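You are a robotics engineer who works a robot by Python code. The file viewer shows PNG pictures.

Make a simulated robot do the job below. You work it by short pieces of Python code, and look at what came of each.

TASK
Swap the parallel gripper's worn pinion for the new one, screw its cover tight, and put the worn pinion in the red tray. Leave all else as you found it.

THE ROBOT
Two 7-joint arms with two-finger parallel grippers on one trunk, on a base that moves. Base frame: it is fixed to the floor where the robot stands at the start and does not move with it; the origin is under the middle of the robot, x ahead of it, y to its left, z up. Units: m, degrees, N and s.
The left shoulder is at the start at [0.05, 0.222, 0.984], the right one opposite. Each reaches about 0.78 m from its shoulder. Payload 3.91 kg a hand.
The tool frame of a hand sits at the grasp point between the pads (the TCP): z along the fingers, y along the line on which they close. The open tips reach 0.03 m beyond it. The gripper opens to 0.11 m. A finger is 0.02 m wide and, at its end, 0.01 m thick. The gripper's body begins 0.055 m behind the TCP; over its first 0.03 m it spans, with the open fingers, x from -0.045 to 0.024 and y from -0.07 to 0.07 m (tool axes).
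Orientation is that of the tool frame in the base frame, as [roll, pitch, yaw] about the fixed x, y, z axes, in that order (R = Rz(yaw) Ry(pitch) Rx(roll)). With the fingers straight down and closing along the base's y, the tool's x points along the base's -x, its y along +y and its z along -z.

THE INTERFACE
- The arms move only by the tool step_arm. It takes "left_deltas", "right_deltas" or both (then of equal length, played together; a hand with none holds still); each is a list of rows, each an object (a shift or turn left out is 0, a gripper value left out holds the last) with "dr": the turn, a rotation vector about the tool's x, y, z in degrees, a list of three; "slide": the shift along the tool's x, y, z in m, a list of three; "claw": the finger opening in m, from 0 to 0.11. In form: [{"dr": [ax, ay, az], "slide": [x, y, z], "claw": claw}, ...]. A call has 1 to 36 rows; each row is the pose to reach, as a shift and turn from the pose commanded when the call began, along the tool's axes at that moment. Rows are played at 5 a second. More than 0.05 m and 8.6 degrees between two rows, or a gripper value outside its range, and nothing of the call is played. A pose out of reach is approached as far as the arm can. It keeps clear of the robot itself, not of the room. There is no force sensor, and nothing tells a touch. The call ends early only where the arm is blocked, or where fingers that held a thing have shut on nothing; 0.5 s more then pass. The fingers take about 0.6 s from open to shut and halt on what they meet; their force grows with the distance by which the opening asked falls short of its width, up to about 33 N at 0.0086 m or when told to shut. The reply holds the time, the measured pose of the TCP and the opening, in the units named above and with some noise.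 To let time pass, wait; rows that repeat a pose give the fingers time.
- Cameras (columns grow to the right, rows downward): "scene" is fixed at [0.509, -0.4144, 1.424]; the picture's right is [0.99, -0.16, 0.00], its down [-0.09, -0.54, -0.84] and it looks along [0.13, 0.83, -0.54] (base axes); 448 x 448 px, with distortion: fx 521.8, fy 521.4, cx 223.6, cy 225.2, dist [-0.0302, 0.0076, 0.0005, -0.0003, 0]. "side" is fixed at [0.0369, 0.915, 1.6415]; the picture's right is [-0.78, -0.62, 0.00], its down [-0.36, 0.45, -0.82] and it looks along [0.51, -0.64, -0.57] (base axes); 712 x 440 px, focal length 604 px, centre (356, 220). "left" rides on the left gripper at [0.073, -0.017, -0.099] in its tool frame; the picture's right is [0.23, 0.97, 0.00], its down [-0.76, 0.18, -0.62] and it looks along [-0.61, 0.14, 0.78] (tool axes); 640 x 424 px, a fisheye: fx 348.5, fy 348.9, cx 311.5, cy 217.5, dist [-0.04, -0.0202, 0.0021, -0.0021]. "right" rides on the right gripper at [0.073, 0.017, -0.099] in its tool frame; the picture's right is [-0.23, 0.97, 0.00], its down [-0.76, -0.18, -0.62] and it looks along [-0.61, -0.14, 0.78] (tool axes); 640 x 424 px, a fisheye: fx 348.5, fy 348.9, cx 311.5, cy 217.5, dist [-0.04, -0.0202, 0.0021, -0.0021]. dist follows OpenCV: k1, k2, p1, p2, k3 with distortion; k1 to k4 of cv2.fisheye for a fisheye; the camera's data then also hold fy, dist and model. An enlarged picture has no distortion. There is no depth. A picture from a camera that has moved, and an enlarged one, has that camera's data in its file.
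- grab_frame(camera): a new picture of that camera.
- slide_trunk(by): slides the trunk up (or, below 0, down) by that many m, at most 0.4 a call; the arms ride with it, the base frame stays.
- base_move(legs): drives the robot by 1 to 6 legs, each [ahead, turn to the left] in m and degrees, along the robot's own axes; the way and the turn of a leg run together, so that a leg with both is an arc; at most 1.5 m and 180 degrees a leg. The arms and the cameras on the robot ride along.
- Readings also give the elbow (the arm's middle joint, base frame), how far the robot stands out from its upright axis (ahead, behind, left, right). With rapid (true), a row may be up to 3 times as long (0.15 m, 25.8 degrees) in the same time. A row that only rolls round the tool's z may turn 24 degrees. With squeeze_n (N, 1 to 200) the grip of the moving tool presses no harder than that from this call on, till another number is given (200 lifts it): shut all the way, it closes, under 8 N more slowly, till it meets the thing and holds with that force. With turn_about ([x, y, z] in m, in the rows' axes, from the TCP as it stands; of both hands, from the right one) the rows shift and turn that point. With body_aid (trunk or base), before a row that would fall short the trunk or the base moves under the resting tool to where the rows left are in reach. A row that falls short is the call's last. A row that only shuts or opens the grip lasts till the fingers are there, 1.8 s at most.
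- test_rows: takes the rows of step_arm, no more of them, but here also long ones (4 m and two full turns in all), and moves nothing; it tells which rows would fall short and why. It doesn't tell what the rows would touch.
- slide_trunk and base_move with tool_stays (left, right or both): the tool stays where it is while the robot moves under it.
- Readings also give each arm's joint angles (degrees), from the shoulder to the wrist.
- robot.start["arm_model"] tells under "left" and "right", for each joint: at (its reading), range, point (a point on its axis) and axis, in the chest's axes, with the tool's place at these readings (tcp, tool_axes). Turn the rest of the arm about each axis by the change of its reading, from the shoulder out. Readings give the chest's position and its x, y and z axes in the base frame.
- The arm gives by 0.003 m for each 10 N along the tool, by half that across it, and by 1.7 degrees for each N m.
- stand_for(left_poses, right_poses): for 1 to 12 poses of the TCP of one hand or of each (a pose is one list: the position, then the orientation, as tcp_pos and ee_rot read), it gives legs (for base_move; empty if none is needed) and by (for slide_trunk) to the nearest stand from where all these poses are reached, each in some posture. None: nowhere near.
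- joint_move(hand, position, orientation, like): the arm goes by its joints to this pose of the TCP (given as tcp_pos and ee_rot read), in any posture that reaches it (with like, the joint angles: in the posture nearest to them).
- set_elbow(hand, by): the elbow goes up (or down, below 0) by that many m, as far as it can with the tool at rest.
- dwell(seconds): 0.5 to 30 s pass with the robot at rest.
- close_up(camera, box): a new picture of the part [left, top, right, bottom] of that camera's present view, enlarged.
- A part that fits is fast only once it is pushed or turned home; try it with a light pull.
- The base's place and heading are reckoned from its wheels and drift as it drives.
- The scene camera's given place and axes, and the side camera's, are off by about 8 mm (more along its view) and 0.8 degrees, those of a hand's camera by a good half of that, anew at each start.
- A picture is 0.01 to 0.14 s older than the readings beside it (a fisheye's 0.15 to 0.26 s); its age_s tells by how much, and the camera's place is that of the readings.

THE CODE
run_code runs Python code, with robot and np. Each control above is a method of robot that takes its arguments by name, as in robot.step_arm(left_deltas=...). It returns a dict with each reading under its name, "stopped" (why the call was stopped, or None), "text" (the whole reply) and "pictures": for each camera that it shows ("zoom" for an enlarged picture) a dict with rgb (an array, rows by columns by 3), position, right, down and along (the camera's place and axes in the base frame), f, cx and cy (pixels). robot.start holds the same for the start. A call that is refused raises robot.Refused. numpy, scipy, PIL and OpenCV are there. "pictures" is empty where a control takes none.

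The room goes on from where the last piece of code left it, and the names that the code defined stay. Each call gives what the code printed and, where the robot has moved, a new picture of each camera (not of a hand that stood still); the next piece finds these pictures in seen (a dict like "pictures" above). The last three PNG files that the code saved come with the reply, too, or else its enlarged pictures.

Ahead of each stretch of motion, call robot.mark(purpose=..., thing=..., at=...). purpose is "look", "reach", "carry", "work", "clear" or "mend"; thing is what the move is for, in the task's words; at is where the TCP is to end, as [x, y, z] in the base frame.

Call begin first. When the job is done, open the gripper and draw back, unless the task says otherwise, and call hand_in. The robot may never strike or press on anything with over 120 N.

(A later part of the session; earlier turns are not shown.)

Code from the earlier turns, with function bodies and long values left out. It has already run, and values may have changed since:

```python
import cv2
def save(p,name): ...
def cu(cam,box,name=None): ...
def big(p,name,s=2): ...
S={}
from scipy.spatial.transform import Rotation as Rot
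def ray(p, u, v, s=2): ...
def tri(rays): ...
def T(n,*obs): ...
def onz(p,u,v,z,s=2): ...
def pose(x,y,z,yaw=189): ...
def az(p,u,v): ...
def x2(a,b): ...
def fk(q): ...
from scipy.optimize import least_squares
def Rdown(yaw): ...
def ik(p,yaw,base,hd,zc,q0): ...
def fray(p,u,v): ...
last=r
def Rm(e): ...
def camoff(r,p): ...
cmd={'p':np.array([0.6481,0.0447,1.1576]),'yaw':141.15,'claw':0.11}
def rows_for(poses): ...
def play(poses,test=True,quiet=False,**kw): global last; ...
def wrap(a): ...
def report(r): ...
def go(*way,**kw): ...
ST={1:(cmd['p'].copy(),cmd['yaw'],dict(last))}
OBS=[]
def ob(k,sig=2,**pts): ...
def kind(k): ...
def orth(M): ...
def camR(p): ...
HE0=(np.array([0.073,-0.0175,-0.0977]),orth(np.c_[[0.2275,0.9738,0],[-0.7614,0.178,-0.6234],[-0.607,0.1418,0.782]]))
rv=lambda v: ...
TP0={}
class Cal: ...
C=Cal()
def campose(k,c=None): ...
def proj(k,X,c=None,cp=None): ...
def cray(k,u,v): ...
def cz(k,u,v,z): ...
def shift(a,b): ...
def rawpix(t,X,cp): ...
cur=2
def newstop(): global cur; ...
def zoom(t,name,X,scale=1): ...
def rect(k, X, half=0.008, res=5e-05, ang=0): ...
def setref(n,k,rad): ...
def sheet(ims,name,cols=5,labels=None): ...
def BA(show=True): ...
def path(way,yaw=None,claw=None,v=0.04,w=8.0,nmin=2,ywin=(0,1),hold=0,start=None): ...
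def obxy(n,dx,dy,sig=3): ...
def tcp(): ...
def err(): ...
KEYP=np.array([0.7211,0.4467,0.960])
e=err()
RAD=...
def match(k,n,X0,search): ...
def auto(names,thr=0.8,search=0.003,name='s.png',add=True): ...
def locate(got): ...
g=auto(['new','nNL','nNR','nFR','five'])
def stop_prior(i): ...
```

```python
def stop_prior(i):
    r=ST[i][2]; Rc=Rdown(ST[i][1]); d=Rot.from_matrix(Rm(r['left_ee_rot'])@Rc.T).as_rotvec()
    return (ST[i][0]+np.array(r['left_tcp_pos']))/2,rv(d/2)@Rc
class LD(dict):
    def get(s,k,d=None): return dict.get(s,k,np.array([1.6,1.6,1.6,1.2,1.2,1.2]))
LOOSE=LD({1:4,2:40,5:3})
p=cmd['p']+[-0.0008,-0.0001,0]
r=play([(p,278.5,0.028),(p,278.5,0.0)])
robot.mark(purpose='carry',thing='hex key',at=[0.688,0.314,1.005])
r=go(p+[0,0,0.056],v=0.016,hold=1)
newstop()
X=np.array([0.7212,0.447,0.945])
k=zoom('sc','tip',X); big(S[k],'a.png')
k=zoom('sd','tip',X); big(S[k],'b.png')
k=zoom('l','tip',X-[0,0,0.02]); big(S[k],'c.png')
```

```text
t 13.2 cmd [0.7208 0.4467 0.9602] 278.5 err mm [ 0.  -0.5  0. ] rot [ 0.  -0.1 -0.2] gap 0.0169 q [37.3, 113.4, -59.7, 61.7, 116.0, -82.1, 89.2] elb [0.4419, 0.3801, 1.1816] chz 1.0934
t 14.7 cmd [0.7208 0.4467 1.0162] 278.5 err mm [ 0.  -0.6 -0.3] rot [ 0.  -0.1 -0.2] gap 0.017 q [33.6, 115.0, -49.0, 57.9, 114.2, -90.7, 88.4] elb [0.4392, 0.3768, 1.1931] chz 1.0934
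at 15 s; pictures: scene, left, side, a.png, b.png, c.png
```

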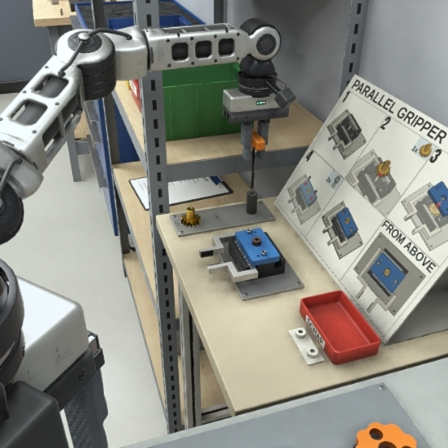

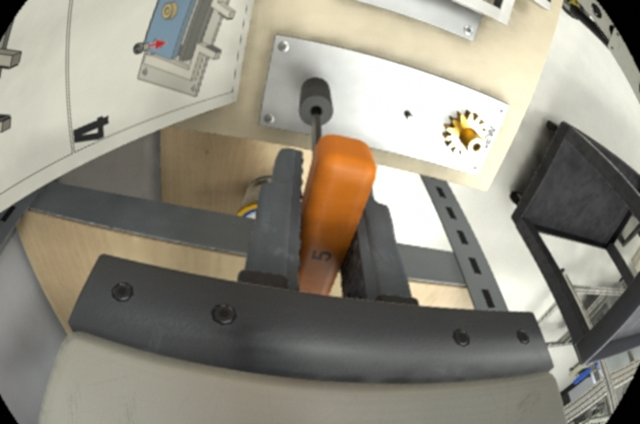

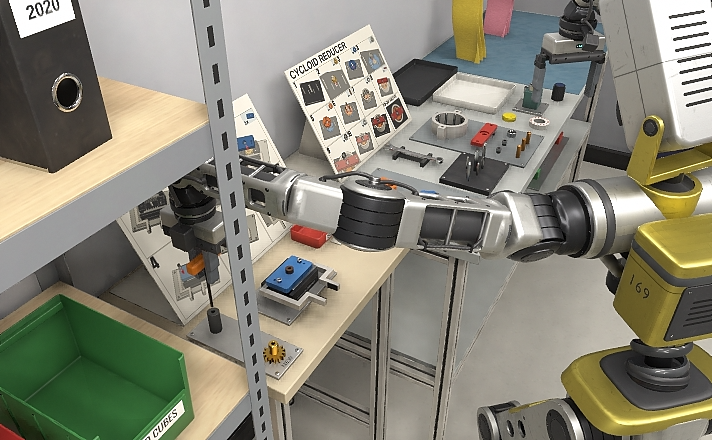

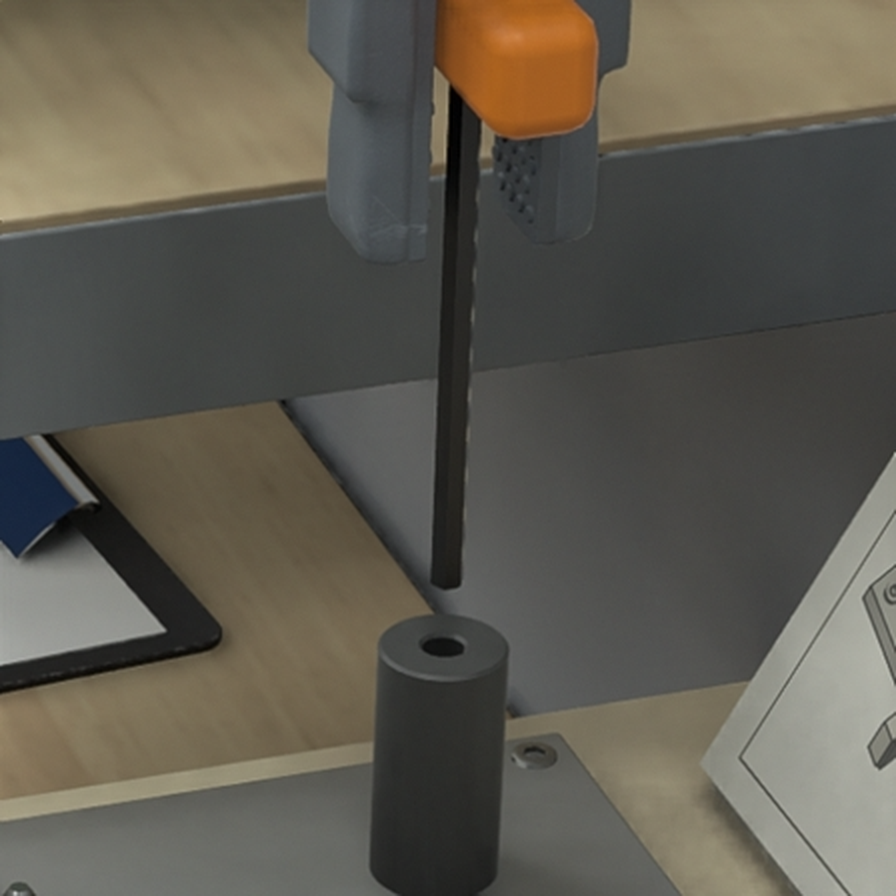

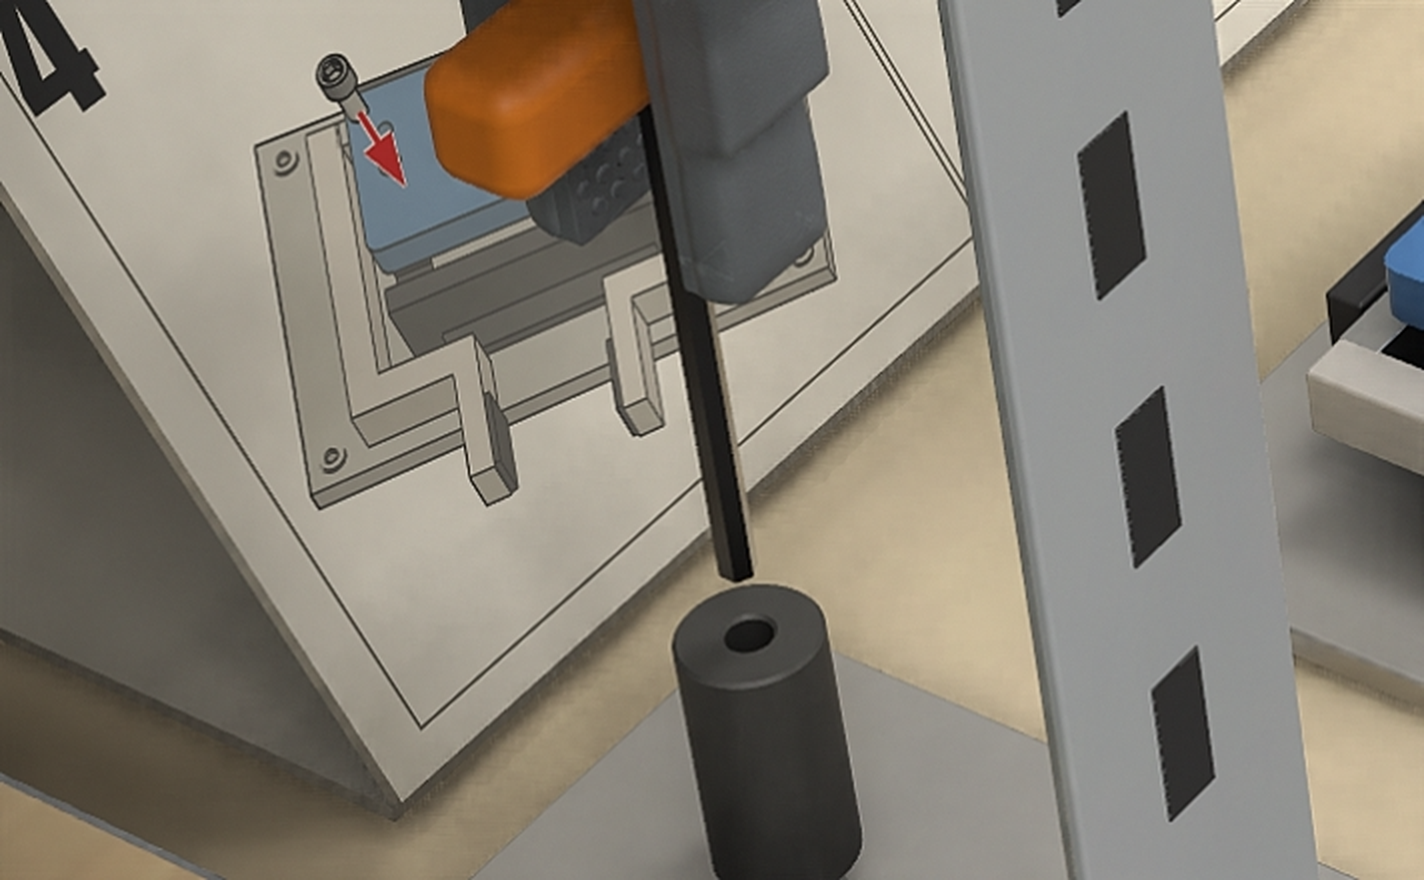

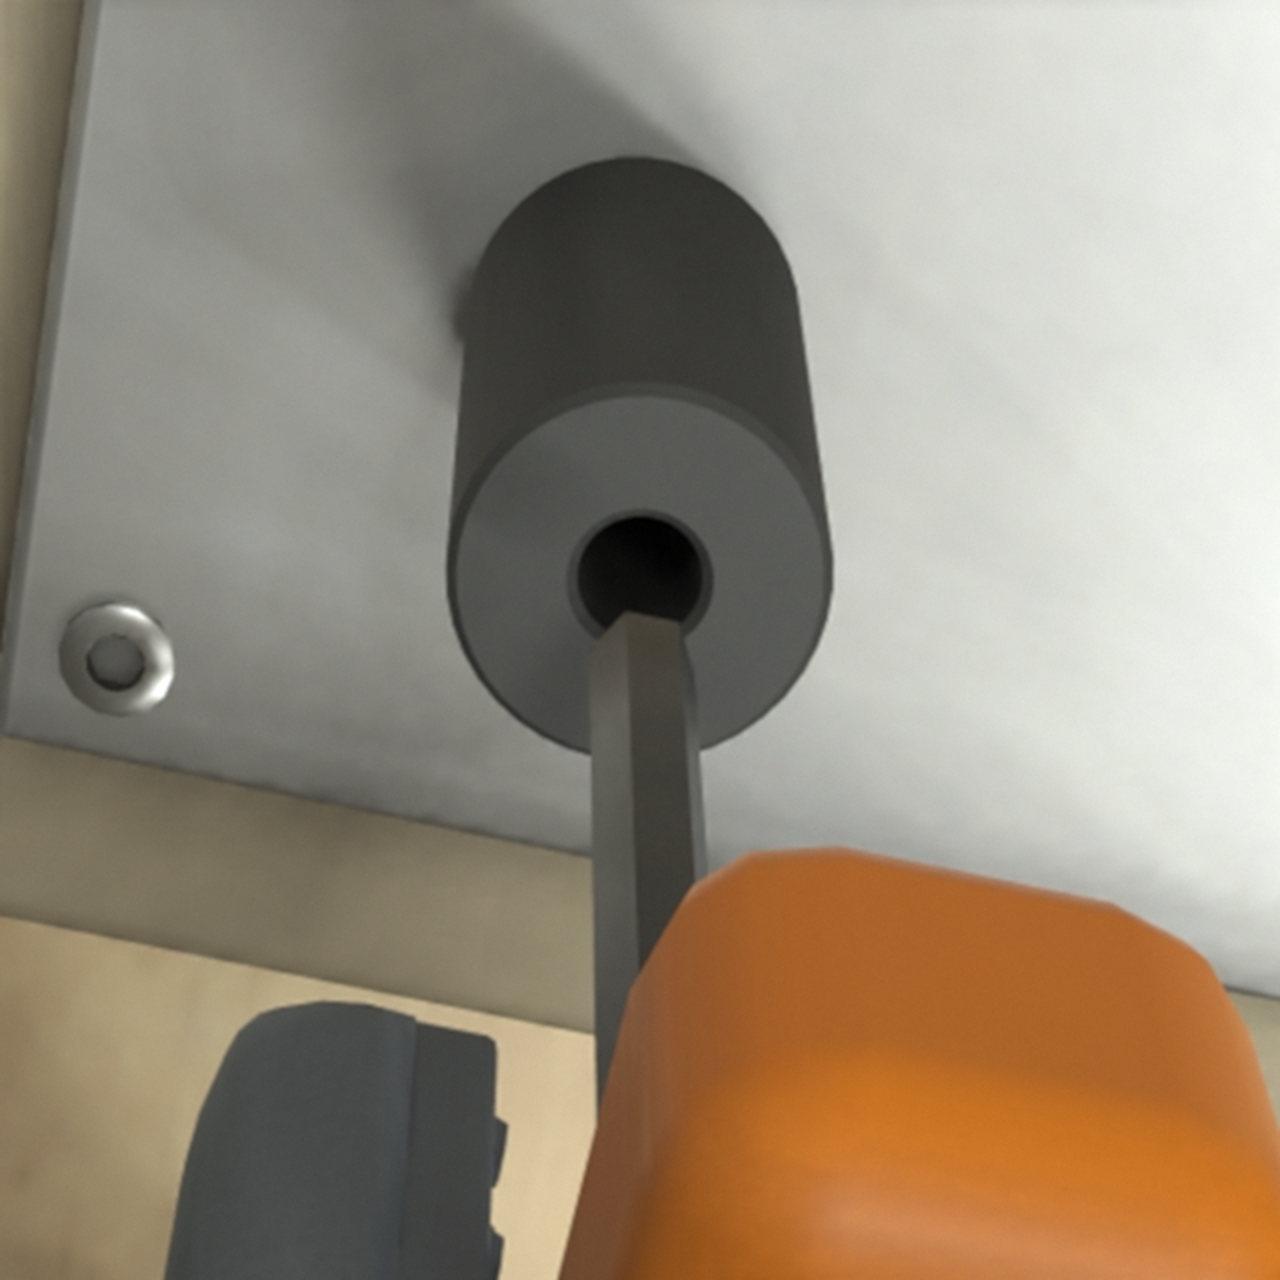

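```python
g=auto(['new','nNL','nNR','nFR','nFL'],name=None)
TP0['tip']=np.array([0,0,0.095])
ob('sc6_tip',2,tip=(447,581),kh=(443,644),Bp=(427,259)); ob('sd6_tip',2,tip=(736,571),kh=(749,633),Am=(582,246)); ob('l6_tip',4,tip=(638,661),kh=(640,577),Ap=(498,1037))
BA()
def hexdraw(im,c,r,ang,col=(255,0,0)):
    for a in ang+np.arange(6)*60:
        cv2.circle(im,(int(round(c[0]+r*np.cos(np.radians(a)))),int(round(c[1]-r*np.sin(np.radians(a))))),2,col,-1)
def hexang(k,X,r0=2.2,r1=3.5):
    # corner direction (mod 60) of the socket's rim, by edge strength
    res=2.5e-5; im=rect(k,X,0.006,res); g=cv2.GaussianBlur(cv2.cvtColor(im,cv2.COLOR_RGB2GRAY).astype(np.float32),(0,0),2); c=im.shape[0]//2
    gx=cv2.Sobel(g,-1,1,0); gy=-cv2.Sobel(g,-1,0,1); best=(0,)
    from scipy.ndimage import map_coordinates as mc
    for ap in np.arange(2.4,3.1,0.05):
        for a in np.arange(0,60,1.):
            n=np.radians(a+30+60*np.arange(6))[:,None]; t=np.linspace(-.5,.5,15)[None]*ap
            x=(ap*np.cos(n)-t*np.sin(n))*1e-3/res; y=(ap*np.sin(n)+t*np.cos(n))*1e-3/res
            v=np.abs((mc(gx,[c-y,c+x],order=1)*np.cos(n)+mc(gy,[c-y,c+x],order=1)*np.sin(n)).mean(1)).sum()
            if v>best[0]: best=(v,a,ap)
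    hexdraw(im,(c,c),best[2]/0.866*1e-3/res,best[1]); cv2.circle(im,(c,c),200,(0,255,0),1)
    return best,im
ims=[]
for n in ['sL','sR']:
    for k in ['l2_cov','l3_'+n]:
        o=[o for o in OBS if o[0]==k and o[1]==n][0]; b,im=hexang(k,cz(k,o[2],o[3],C.W[n][2])); print(n,k,b); ims.append(im)
sheet(ims,'s.png',2)
```

```text
new ncc 1.00 [0.12 0.12]; nNL ncc 0.98 [-0.03 -0.1 ]; nNR ncc 0.99 [ 0.33 -0.18]; nFR ncc 0.99 [0.09 0.43]; nFL ncc 0.99 [-0.27  0.3 ]; 
rms 0.30978064879446887
he [ 0.0774 -0.0206 -0.1003] [ 1.9 -2.6  9.2] +- [0.4 0.3 0.6 1.6 1.8 1.4] fg [ 0.0097  0.0007  0.03   -0.     -0.    ]
stop 1 [-0.5 -0.1  0.1  1.6 -2.1  0.2] vs cmd [-0.5 -0.1  0.1] [ 0.09 -0.12  0.04]
stop 2 [ -0.3  -3.3   0.7   1.7  -1.4 -50.4] vs cmd [ 0.4 -2.4  1.4] [ 0.04 -0.16 -2.79]
stop 3 [ 0.2 -0.1 -0.   0.6 -0.8  1.4] vs cmd [0.9 0.8 0.7] [-0.02 -0.13  0.18]
stop 4 [-0.2  0.  -0.2  0.  -0.1 -0.2] vs cmd [-0.4 -0.  -0.3] [-0.05 -0.01 -0.01]
stop 5 [ 0.9  0.7  0.4  1.1  0.5 -1.9] vs cmd [0.5 0.  0.5] [ 0.01  0.02 -0.21]
stop 6 [-0.2 -0.1  0.1 -0.8 -0.3 -0.8] vs cmd [-0.2 -0.4 -0. ] [-0.1  -0.03 -0.15]
fix [ -1.8 -18.5   0.8  -8.1  -9.5 -10.7   9.2  -3.3   5.5  -1.5  -0.7 -15.5]
dL [0.6983 0.3159 0.9049] [0.4 0.4 0.7]
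dR [0.6873 0.2454 0.9049] [0.4 0.4 0.7]
fFL [0.7282 0.3638 0.8656] [0.4 0.4 0.7]
fFR [0.7507 0.2112 0.8656] [0.5 0.5 0.7]
fNR [0.6573 0.1976 0.8656] [0.5 0.5 0.7]
five [0.7211 0.4468 0.9805] [0.4 0.4 0.7]
h1 [0.7195 0.0974 0.8706] [0.6 0.6 0.9]
h2 [0.7254 0.0579 0.8706] [0.7 0.7 0.9]
hub [0.6926 0.2805 0.9136] [0.4 0.4 0.7]
kh [0.7211 0.4467 0.9088] [0.4 0.4 0.7]
nFL [0.7467 0.4806 0.8656] [0.5 0.5 0.7]
nFR [0.7552 0.422  0.8656] [0.4 0.5 0.7]
nNL [0.5641 0.4536 0.8656] [0.5 0.5 0.7]
nNR [0.5728 0.3951 0.8657] [0.5 0.5 0.7]
new [0.5953 0.4281 0.8947] [0.4 0.5 0.7]
sL [0.6879 0.3143 0.9107] [0.4 0.4 0.7]
sR [0.6977 0.2469 0.9107] [0.4 0.4 0.7]
tip [-0.0005 -0.0008  0.0952]
sL l2_cov (np.float64(118.41030469155203), np.float64(8.0), np.float64(2.5499999999999994))
sL l3_sL (np.float64(127.64245558720516), np.float64(8.0), np.float64(2.5499999999999994))
sR l2_cov (np.float64(145.09476872863115), np.float64(9.0), np.float64(2.5499999999999994))
sR l3_sR (np.float64(130.89466038231808), np.float64(8.0), np.float64(2.5499999999999994))
at 15 s; pictures: s.png
```

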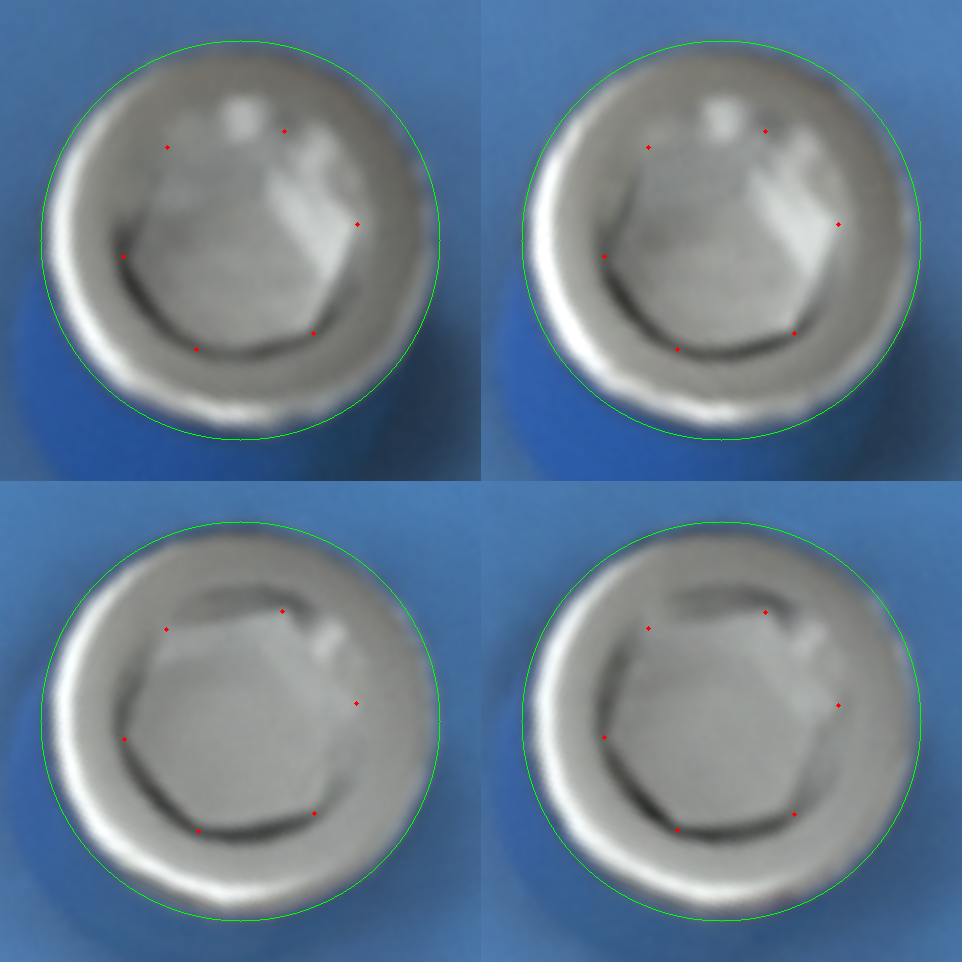

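```python
KEYHOME=(np.array([0.7208,0.4467,0.9602]),278.5)
TIP=C.TP['tip'].copy()
def keytcp(X,yaw,h,t=None):
    t=TIP if t is None else t
    return np.array(X)+[0,0,h]-Rdown(yaw)@t
tgt=keytcp(C.W['sL'],38.5,0.004,TIP*[0.5,0.5,1])
robot.mark(purpose='carry',thing='hex key to the cover screw',at=list(map(float,tgt)))
r=play(path([[0.70,0.365,1.018],tgt],yaw=38.5,w=18,hold=1),rapid=True)
newstop()
def crop(k,X,half=60,s=6):
    u,v=(proj(k,X)+0.5)/2-0.5; M=np.array([[s,0,half*s-u*s],[0,s,half*s-v*s]],float)
    return cv2.warpAffine(np.asarray(S[k]['rgb']).astype(np.uint8),M,(2*half*s,2*half*s),flags=cv2.INTER_CUBIC),M
CR={}
def views(name,X,half=(50,50,100),s=(5,5,2.5),cams=('sc','sd','l'),draw=None,file='v.png',fresh=True,gain=1):
    ims=[]
    for t in cams:
        j=('sc','sd','l').index(t)
        k=zoom(t,name,X) if fresh else f'{t}{cur}_{name}'
        if k is None: continue
        u,v=(proj(k,X)+0.5)/2-0.5; n=int(2*half[j]*s[j]); M=np.array([[s[j],0,n/2-u*s[j]],[0,s[j],n/2-v*s[j]]],float)
        im=cv2.warpAffine(np.asarray(S[k]['rgb']).astype(np.uint8),M,(n,n),flags=cv2.INTER_CUBIC)
        if gain!=1: im=(255*(im/255.)**(1/gain)).astype(np.uint8)
        CR[t]=(k,M,len(ims)*n)
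        if draw is not None:
            for Q in np.reshape(draw,(-1,3)):
                a=M@np.r_[(proj(k,Q)+0.5)/2-0.5,1]; cv2.circle(im,(int(round(a[0])),int(round(a[1]))),1,(255,0,0),-1)
        ims.append(im)
    sheet(ims,file,3)
def pick(t,u,v):
    k,M,x0=CR[t]; a=(np.array([u-x0,v])-M[:,2])/M[0,0]; return k,(a[0]+0.5)*2-0.5,(a[1]+0.5)*2-0.5
def ring(X,r,n=24,a0=0): a=np.radians(a0+np.arange(n)*360/n); return np.array(X)+np.c_[r*np.cos(a),r*np.sin(a),0*a]
g=auto(['sR','hub','dL','dR','fNR','fFL','new','nNR','nNL']); p,R=locate(g)
tipw=p+R@TIP; print('tip-sL',(tipw-C.W['sL'])*1e3)
views('tip',C.W['sL'],draw=np.r_[ring(tipw,0.0028,6,cmd['yaw']+30),ring(C.W['sL'],0.005)],gain=1.4)
```

```text
t 18.6 cmd [0.6883 0.3141 1.0098] 38.5 err mm [1.6 2.1 2.4] rot [ 0.1 -1.   0. ] gap 0.0169 q [57.9, 114.3, -52.4, 92.4, 102.1, -96.6, -119.5] elb [0.4117, 0.4034, 1.1606] chz 1.093
sR ncc 0.37 [-0.6  -0.43]; hub ncc 0.18 [1.97 0.06]; dL ncc 0.50 [-1.32 -1.85]; dR ncc 0.71 [-0.87 -0.94]; fNR ncc 0.27 [-3.  3.]; fFL ncc 0.65 [-0.62 -1.23]; new ncc 1.00 [-0.01 -0.42]; nNR ncc 0.96 [-0.47 -0.7 ]; nNL ncc 0.98 [ 0.08 -0.78]; 
seen - read: mm [ 0.12  0.51 -0.07] deg [ 0.03 -0.01 -0.01] rms 0.58 tcp [0.6892 0.3156 1.0109]
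tip-sL [1.105  2.3658 5.1172]
at 19 s; pictures: scene, left, side, s.png, v.png
```

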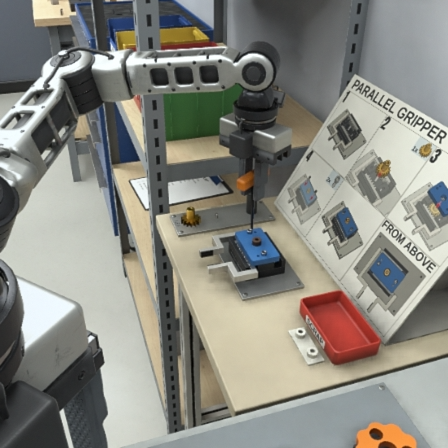

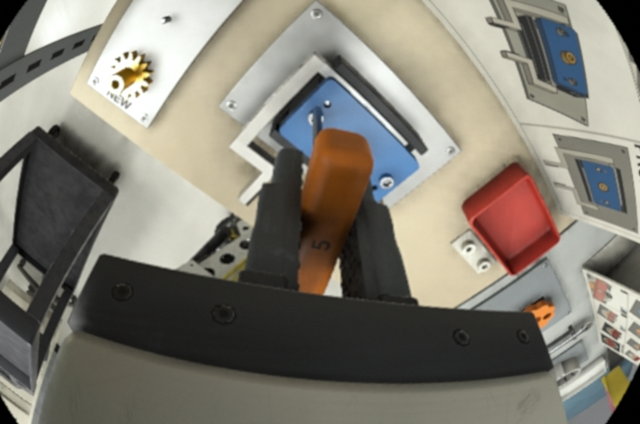

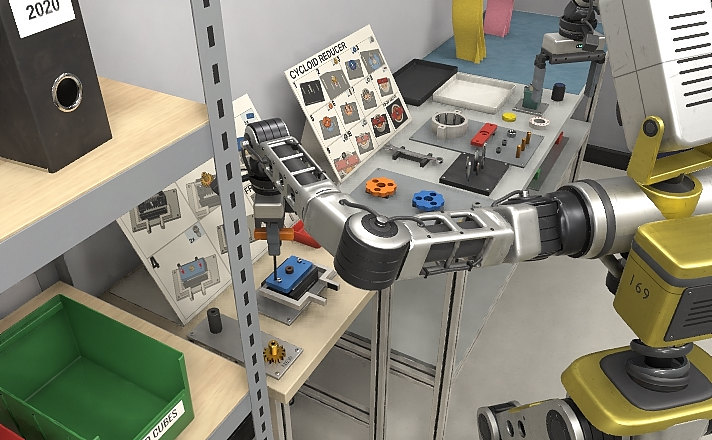

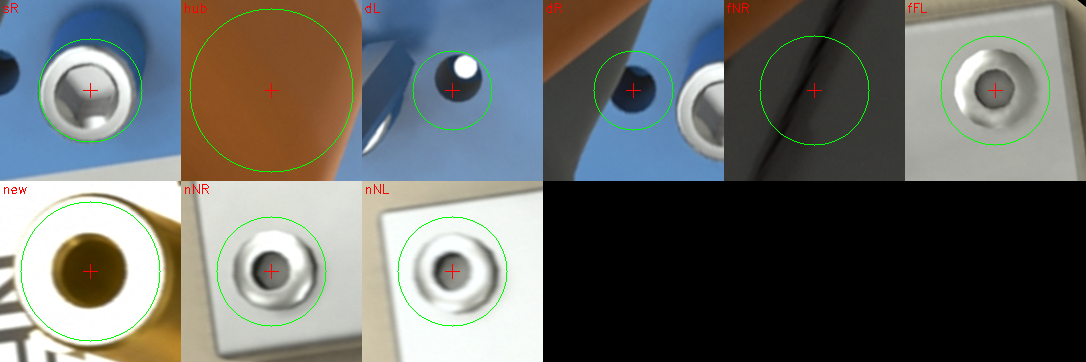

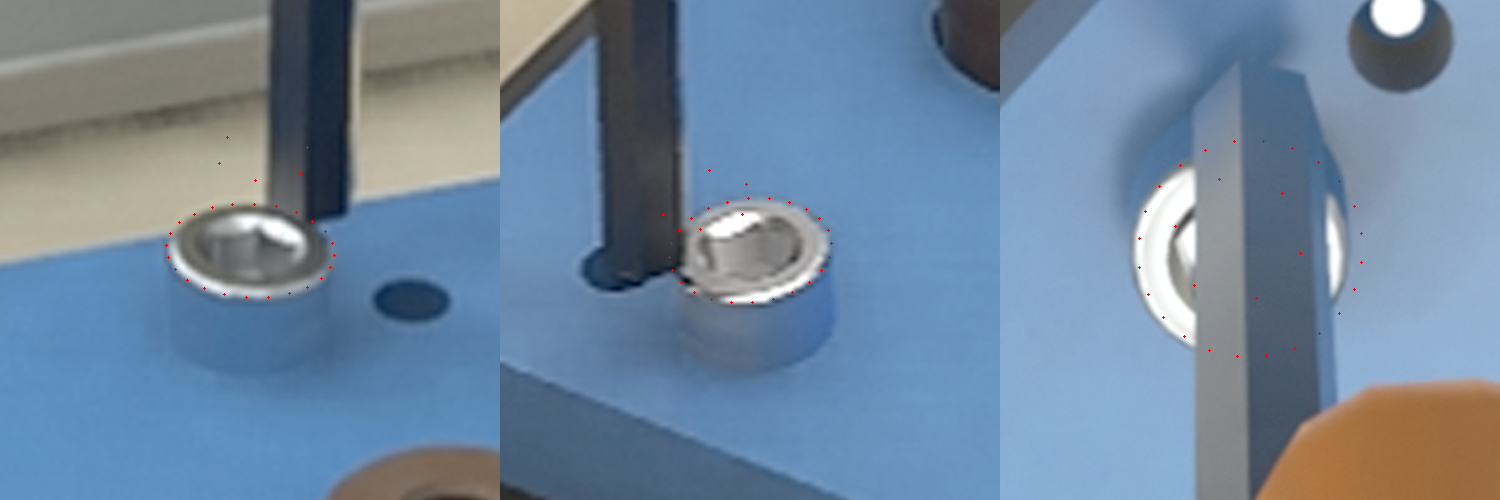

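```python
print(last['text'])
obs=[pick('sc',308,200),pick('sd',645,255),pick('l',1256,115)]
x,e=tri([cray(*o) for o in obs]); print(x,e,(x-C.W['sL'])*1e3); p,R=C.tool[cur]; print('tip in tool',R.T@(x-p))
k=f'l{cur}_hand'; S[k]=cu('left',[230,90,440,300]); big(S[k],'a.png',1)
k=zoom('sc','all',C.W['sL']+[0,0,0.06],1.2); big(S[k],'b.png')
k=zoom('sd','all',C.W['sL']+[0,0,0.06],1.2); big(S[k],'c.png')
```

```text
clock: 18.6
left_tcp_pos: [0.6899, 0.3162, 1.0122]
left_ee_rot: [-179.9, -1.0, 38.5]
left_finger_gap: 0.0169
left_joint angles: [57.9, 114.3, -52.4, 92.4, 102.1, -96.6, -119.5]
left_elbow: [0.4117, 0.4034, 1.1606]
right_tcp_pos: [0.4262, -0.2805, 1.1689]
right_ee_rot: [180.0, 0.0, 141.1]
right_finger_gap: 0.1104
right_joint angles: [116.1, 12.1, -73.8, 76.9, -67.8, 115.3, -106.4]
right_elbow: [0.2015, -0.4105, 1.2263]
left joints allow a turn about the tool's z of: [50.0, -320.0]
trunk travel left (down, up): [-0.336, 0.147]
robot x, y, heading: [0.1311, -0.0065, -39.1]
stands out: [0.448, 0.293, 0.704, 0.334]
chest position: [0.1272, -0.0093, 1.093]
chest axes: [[0.7779, -0.6284, 0.0002], [0.6284, 0.7779, 0.0], [-0.0001, 0.0001, 1.0]]
[0.6922 0.3189 0.9109] [0.00023622632626550295, 0.00017354256413321163, 0.00030431364082660604] [4.3501 4.6212 0.2829]
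tip in tool [ 0.0034 -0.0005  0.1   ]
at 19 s; pictures: a.png, b.png, c.png
```

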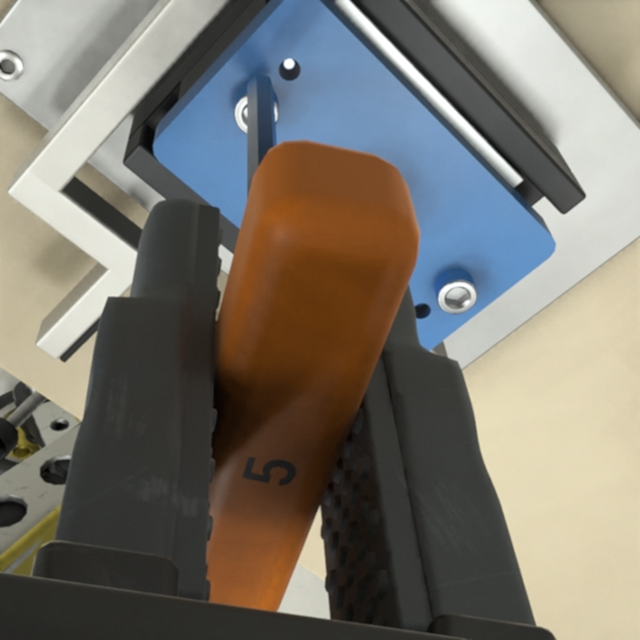

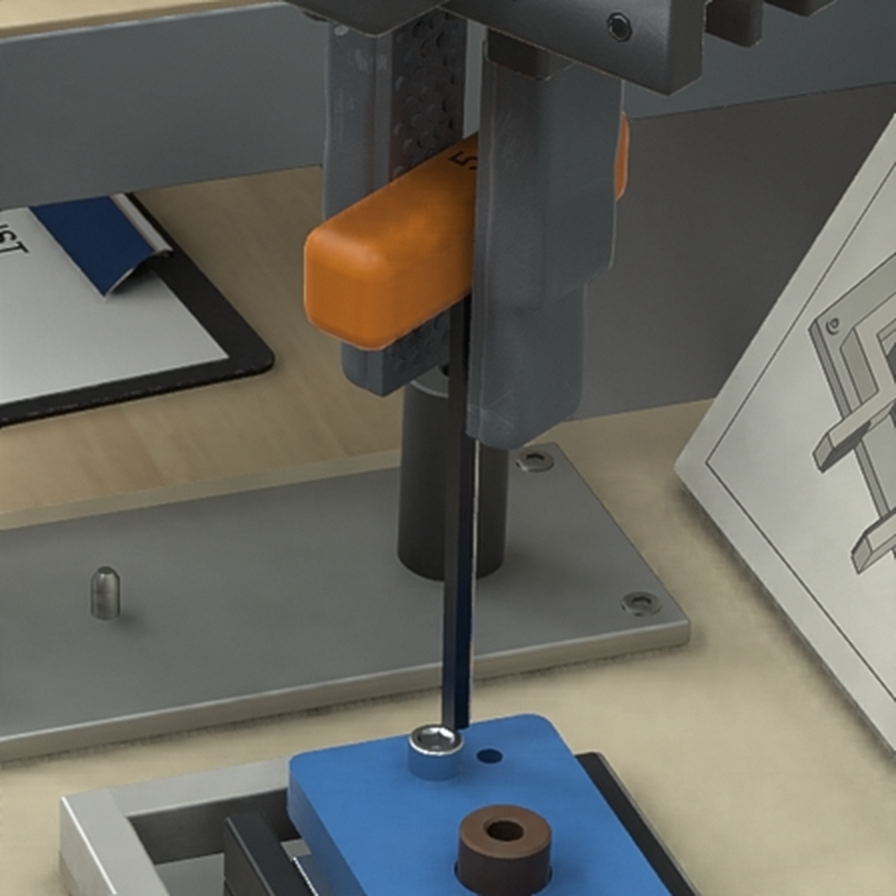

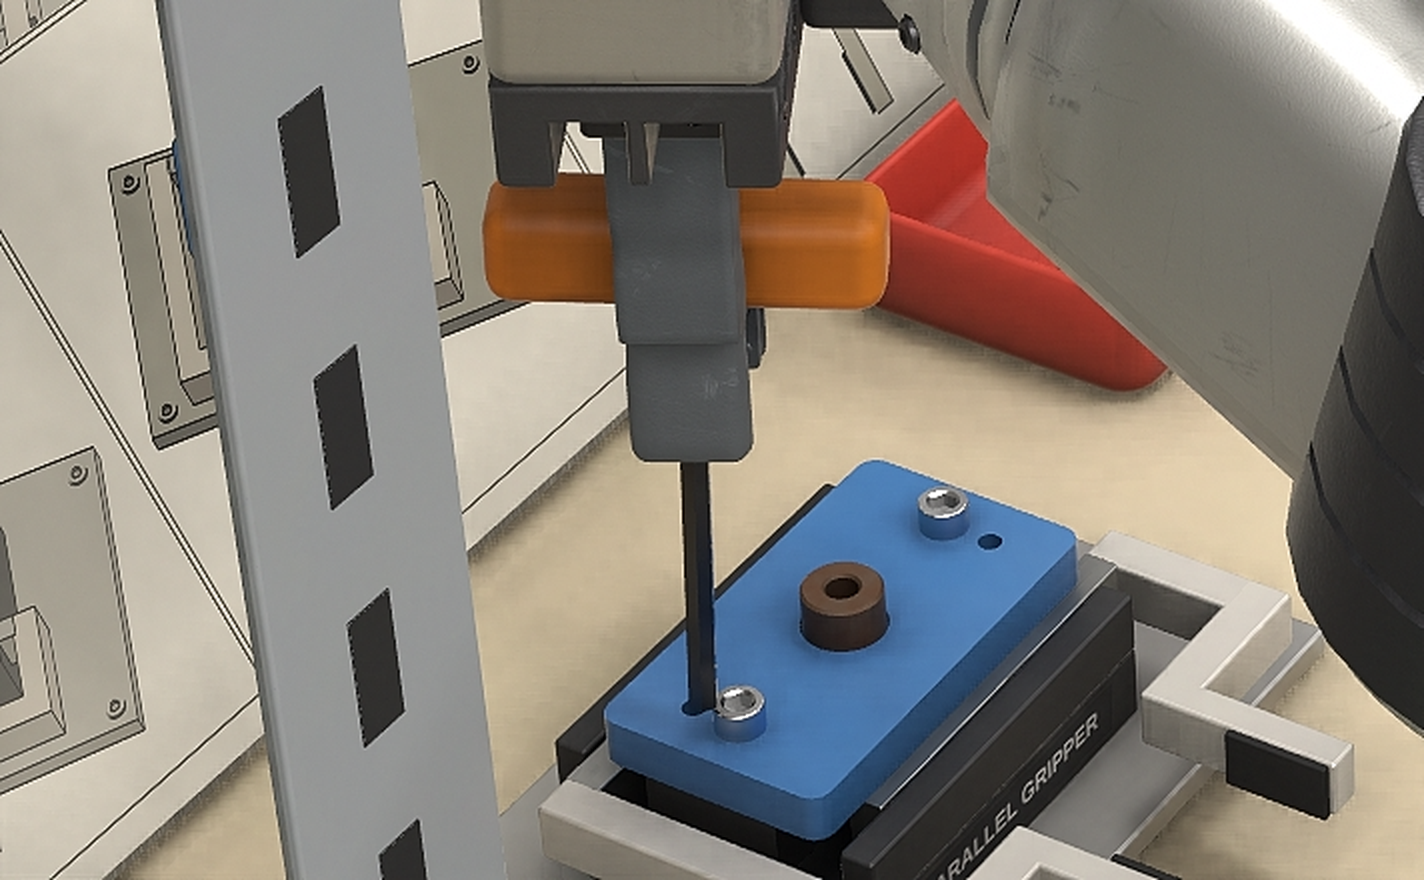

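```python
def tray(k,u,v,s=2):
    p=S[k]; d=C.he[1]@np.array([((u+0.5)/s-0.5-p['cx'])/p['f'],((v+0.5)/s-0.5-p['cy'])/p['f'],1]); return C.he[0],d/np.linalg.norm(d)
def tplane(r,ax,val): o,d=r; return o+d*(val-o[ax])/d[ax]
for z in (-0.0203,-0.017,-0.015,-0.013): print('five',tplane(tray('l7_hand',270,472,1),2,z))
for z in (0.0952,0.098,0.100,0.102): print('tip',tplane(tray(*obs[2]),2,z))
def trect(k,z,half=0.04,res=1e-4,ctr=(0,0)):
    n=int(round(half/res)); g=np.arange(-n,n+1)*res; a,b=np.meshgrid(g,-g)
    Q=np.stack([b+ctr[0],a+ctr[1],np.full_like(a,z)],-1); uv=((proj(k,Q,cp=C.he)+0.5)/2-0.5).astype(np.float32)
    return cv2.remap(np.asarray(S[k]['rgb']).astype(np.uint8),uv[...,0],uv[...,1],cv2.INTER_CUBIC)
def line_dir(obsA,obsB):
    ns=[]
    for k,a,b in (obsA,obsB):
        ns.append(np.cross(cray(k,*a)[1],cray(k,*b)[1]))
    d=np.cross(*ns); d/=np.linalg.norm(d); return d*np.sign(-d[2])
d=line_dir(('sc7_all',(463,440),(456,720)),('sd7_all',(694,465),(703,700))); print('key axis',d,np.degrees(Rdown(38.5).T@d))
OBS[:]=[o for o in OBS if kind(o[0])[1]!=7 or o[1] in('new','nNR','nNL')]
obxy('sR',-0.6-0.3,-0.43-0.2);obxy('dL',-1.32+0.7,-1.85+1.2);obxy('dR',-0.87,-0.94+0.1);obxy('fFL',-0.62-0.1,-1.23+0.1)
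LOOSE[7]=10
ob('sc7_all',3,Bm=(469,437),Am=(384,396))
BA(False)
p,R=C.tool[7]; print('tip in tool',R.T@(x-p),'axis in tool',np.degrees(R.T@d))
```

```text
five [ 0.0044 -0.0013 -0.0203]
five [ 0.0014 -0.0005 -0.017 ]
five [-0.0004 -0.     -0.015 ]
five [-0.0022  0.0005 -0.013 ]
tip [ 0.0051 -0.0013  0.0952]
tip [ 0.004 -0.001  0.098]
tip [ 0.0033 -0.0008  0.1   ]
tip [ 0.0026 -0.0006  0.102 ]
key axis [ 0.0285  0.0363 -0.9989] [ 2.5704 -0.6126 57.2348]
rms 0.3339486500724715
he [ 0.0773 -0.0207 -0.1003] [ 1.5 -2.1  9.2] +- [0.3 0.3 0.6 1.5 1.8 1.4] fg [ 0.0097  0.0007  0.03   -0.     -0.    ]
stop 7 [ 0.4  0.3 -0.2  6.8 -1.5  4.6] vs cmd [1.3 1.3 1. ] [ 0.74 -0.45  0.26]
tip [-0.0004 -0.0008  0.0951]
tip in tool [ 0.0028 -0.0005  0.0999] axis in tool [ 1.7623 -0.303  57.2679]
at 19 s; pictures: none, as the robot has not moved
```

```python
robot.mark(purpose='mend',thing='hex key',at=list(map(float,cmd['p']+[0,0,0.008])))
r=go(cmd['p']+[0,0,0.008],claw=0.0,hold=1)
newstop()
g=auto(['sR','dL','dR','fFL','new','nNR','nNL'],name=None); p,R=locate(g)
tipw=p+R@np.array([0.0028,-0.0005,0.1]); print('tip-sL',(tipw-C.W['sL'])*1e3)
views('tip',C.W['sL'],draw=np.r_[ring(tipw,0.0028,6,cmd['yaw']+30),ring(C.W['sL'],0.005)],gain=1.4)
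k=f'l{cur}_hand'; S[k]=cu('left',[230,90,440,300]); sheet([S['l7_hand']['rgb'],S[k]['rgb']],'a.png')
```

```text
t 19.2 cmd [0.6883 0.3141 1.0178] 38.5 err mm [ 0.6 -1.4 -0.4] rot [-0.3 -0.1 -0.1] gap 0.0169 q [57.9, 114.0, -51.1, 91.6, 102.9, -98.1, -119.6] elb [0.4145, 0.4025, 1.1604] chz 1.0929
sR ncc 0.98 [-0.85 -2.3 ]; dL ncc 0.99 [-0.85 -1.32]; dR ncc 0.98 [-0.92 -2.49]; fFL ncc 0.99 [-0.46 -0.54]; new ncc 1.00 [-2.59  0.94]; nNR ncc 0.99 [-2.73  0.32]; nNL ncc 0.99 [-2.91  1.2 ]; 
seen - read: mm [ 0.09  0.3  -3.44] deg [-0.05 -0.07  0.04] rms 0.56 tcp [0.6887 0.3137 1.0142]
tip-sL [3.1032 1.366  3.4925]
at 19 s; pictures: scene, left, side, v.png, a.png
```

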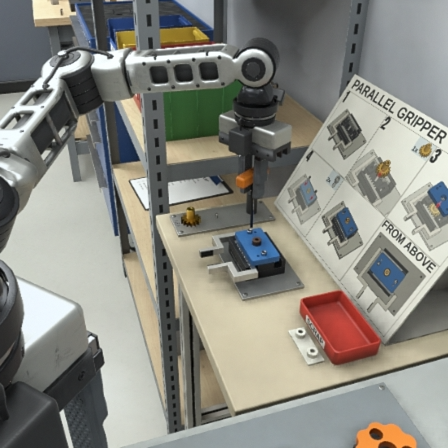

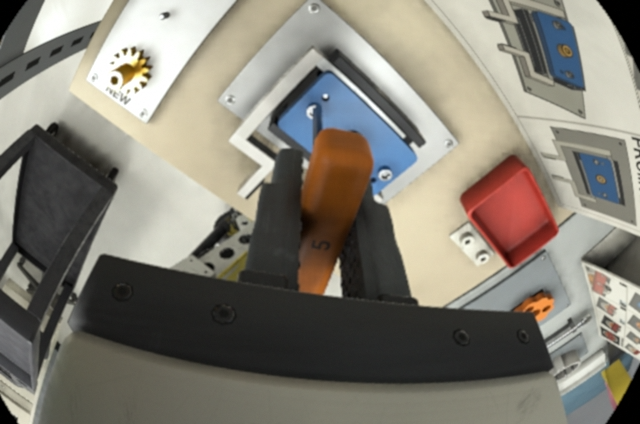

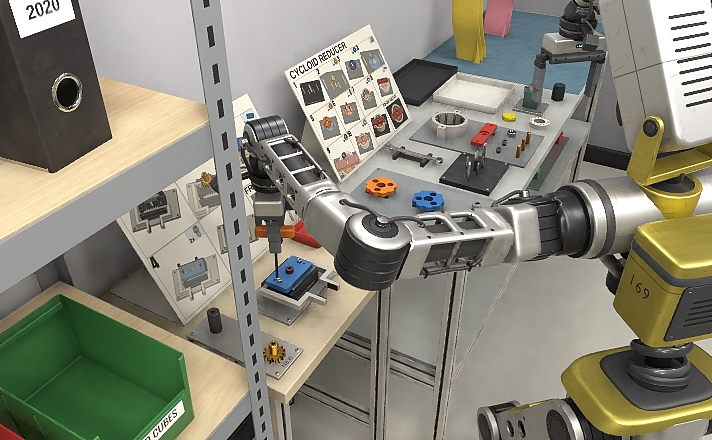

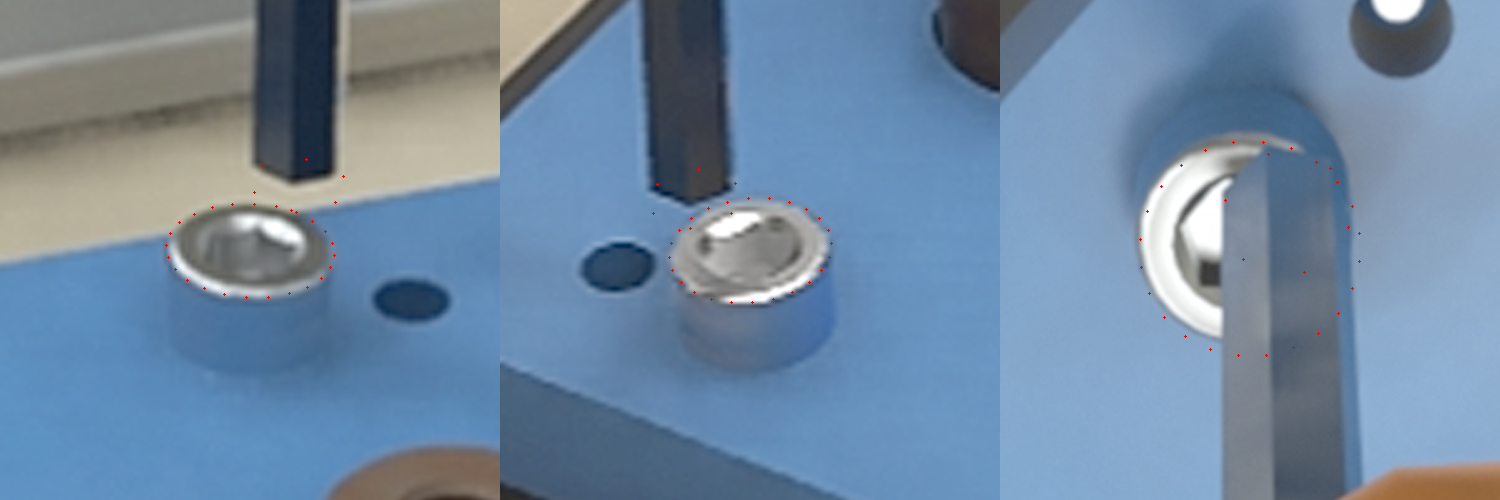

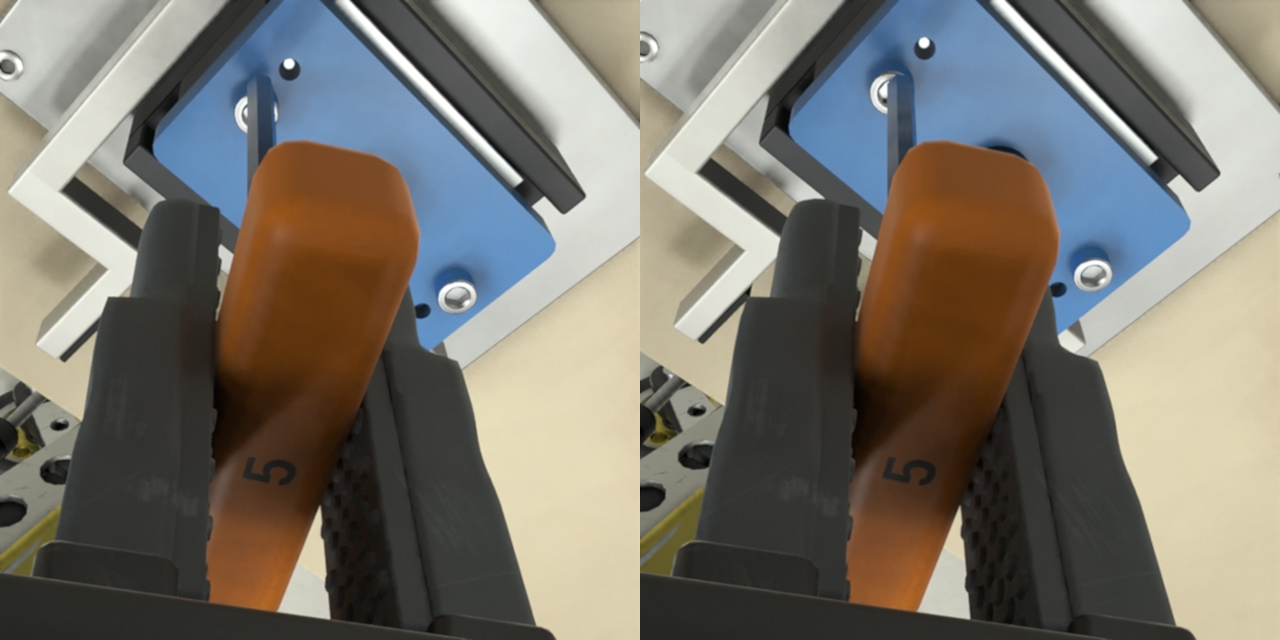

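```python
LOOSE[8]=10
TIP=np.array([0.0028,-0.0005,0.1])
tgt=cmd['p']+[-0.0028,-0.0017,-0.0058]
robot.mark(purpose='carry',thing='hex key into the cover screw',at=list(map(float,tgt)))
r=go(tgt,hold=2)
def look(n,lm,gain=1.4):
    newstop(); g=auto(lm,name=None); p,R=locate(g)
    tipw=p+R@TIP; print('tip-screw',(tipw-C.W[n])*1e3)
    views('tip',C.W[n],draw=np.r_[ring(tipw,0.0028,6,cmd['yaw']+30),ring(C.W[n],0.005)],gain=gain)
look('sL',['sR','dL','dR','fFL','new','nNR','nNL'])
```

```text
t 20.1 cmd [0.6855 0.3124 1.012 ] 38.5 err mm [ 0.8 -1.9  0.3] rot [-0.2 -0.1  0. ] gap 0.0169 q [58.1, 114.5, -52.4, 92.9, 103.1, -97.0, -118.9] elb [0.4151, 0.4032, 1.1615] chz 1.0929
sR ncc 1.00 [-0.41 -0.31]; dL ncc 0.97 [-0.27 -0.35]; dR ncc 0.94 [-0.33  0.17]; fFL ncc 0.98 [-0.2  -0.29]; new ncc 1.00 [-0.47  0.88]; nNR ncc 0.99 [-0.67  0.72]; nNL ncc 0.99 [-0.61  1.03]; 
seen - read: mm [ 0.07  0.08 -0.57] deg [-0.08 -0.07  0.17] rms 0.9 tcp [0.686  0.3115 1.0116]
tip-screw [ 0.3216 -0.8008  0.9133]
at 20 s; pictures: scene, left, side, v.png
```

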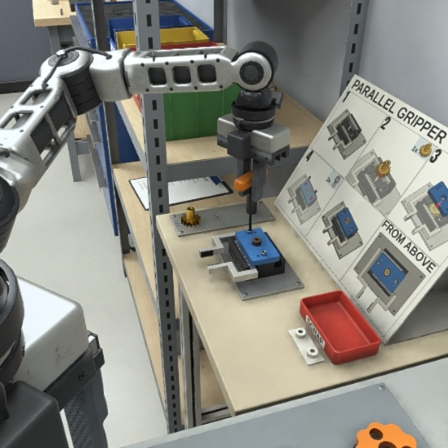

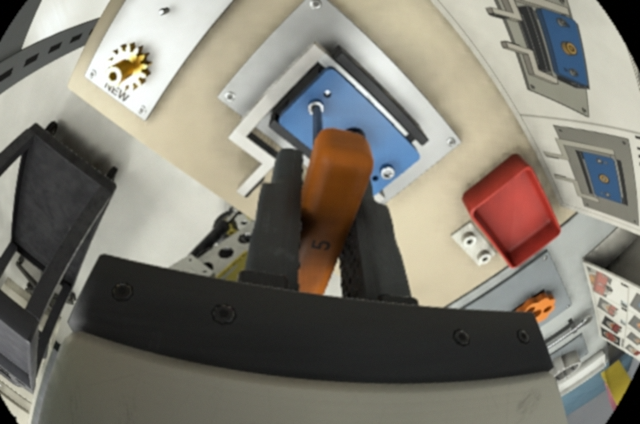

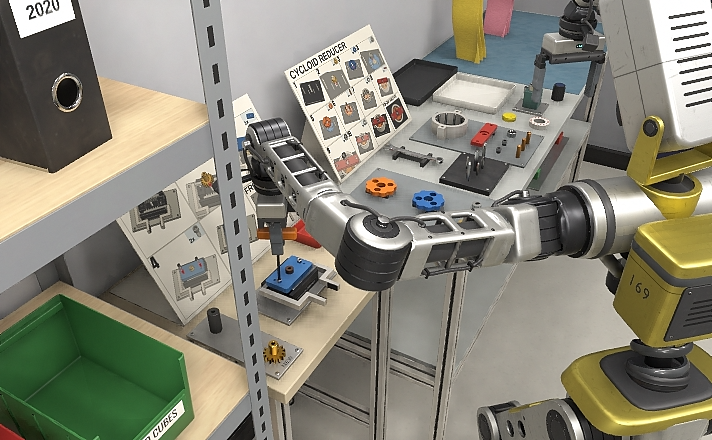

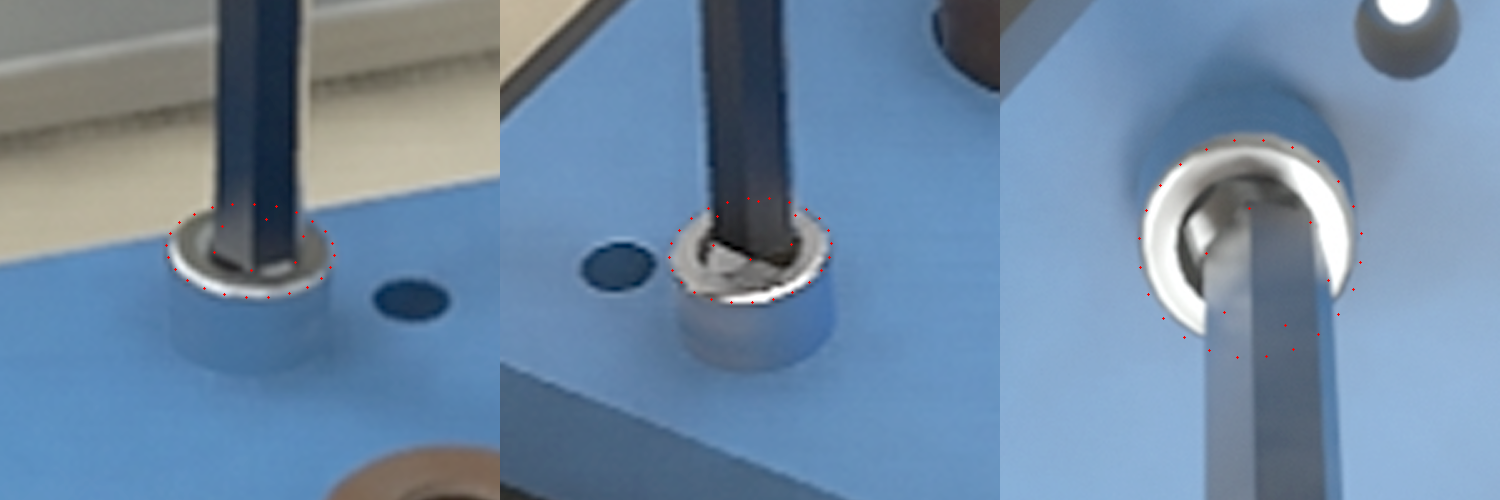

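```python
p=cmd['p']+[-0.00025,0.00075,0]; y=cmd['yaw']
robot.mark(purpose='work',thing='hex key into the cover screw',at=list(map(float,p-[0,0,0.0045])))
r=play([(p,y,None),(p-[0,0,0.001],y,None),(p-[0,0,0.0025],y,None),(p-[0,0,0.004],y,None),(p-[0,0,0.0045],y,None),(p-[0,0,0.0045],y,None)])
look('sL',['sR','dL','dR','fFL','new','nNR','nNL'])
```

```text
t 21.4 cmd [0.6852 0.3131 1.0075] 38.5 err mm [ 0.4 -0.8 -0.2] rot [-0.3 -0.1  0.2] gap 0.0169 q [58.3, 114.7, -53.4, 93.1, 103.2, -96.2, -119.1] elb [0.4153, 0.4039, 1.1602] chz 1.0929
sR ncc 0.99 [-0.08  0.79]; dL ncc 0.99 [-0.07  0.31]; dR ncc 0.98 [-0.04  1.41]; fFL ncc 0.99 [-0.11  0.24]; new ncc 1.00 [0.15 0.73]; nNR ncc 0.99 [0.18 0.74]; nNL ncc 1.00 [0.1  0.82]; 
seen - read: mm [ 0.08 -0.24  0.63] deg [-0.09 -0.05  0.11] rms 0.89 tcp [0.6855 0.3125 1.008 ]
tip-screw [-0.1232  0.0708 -2.6353]
at 21 s; pictures: scene, left, side, v.png
```

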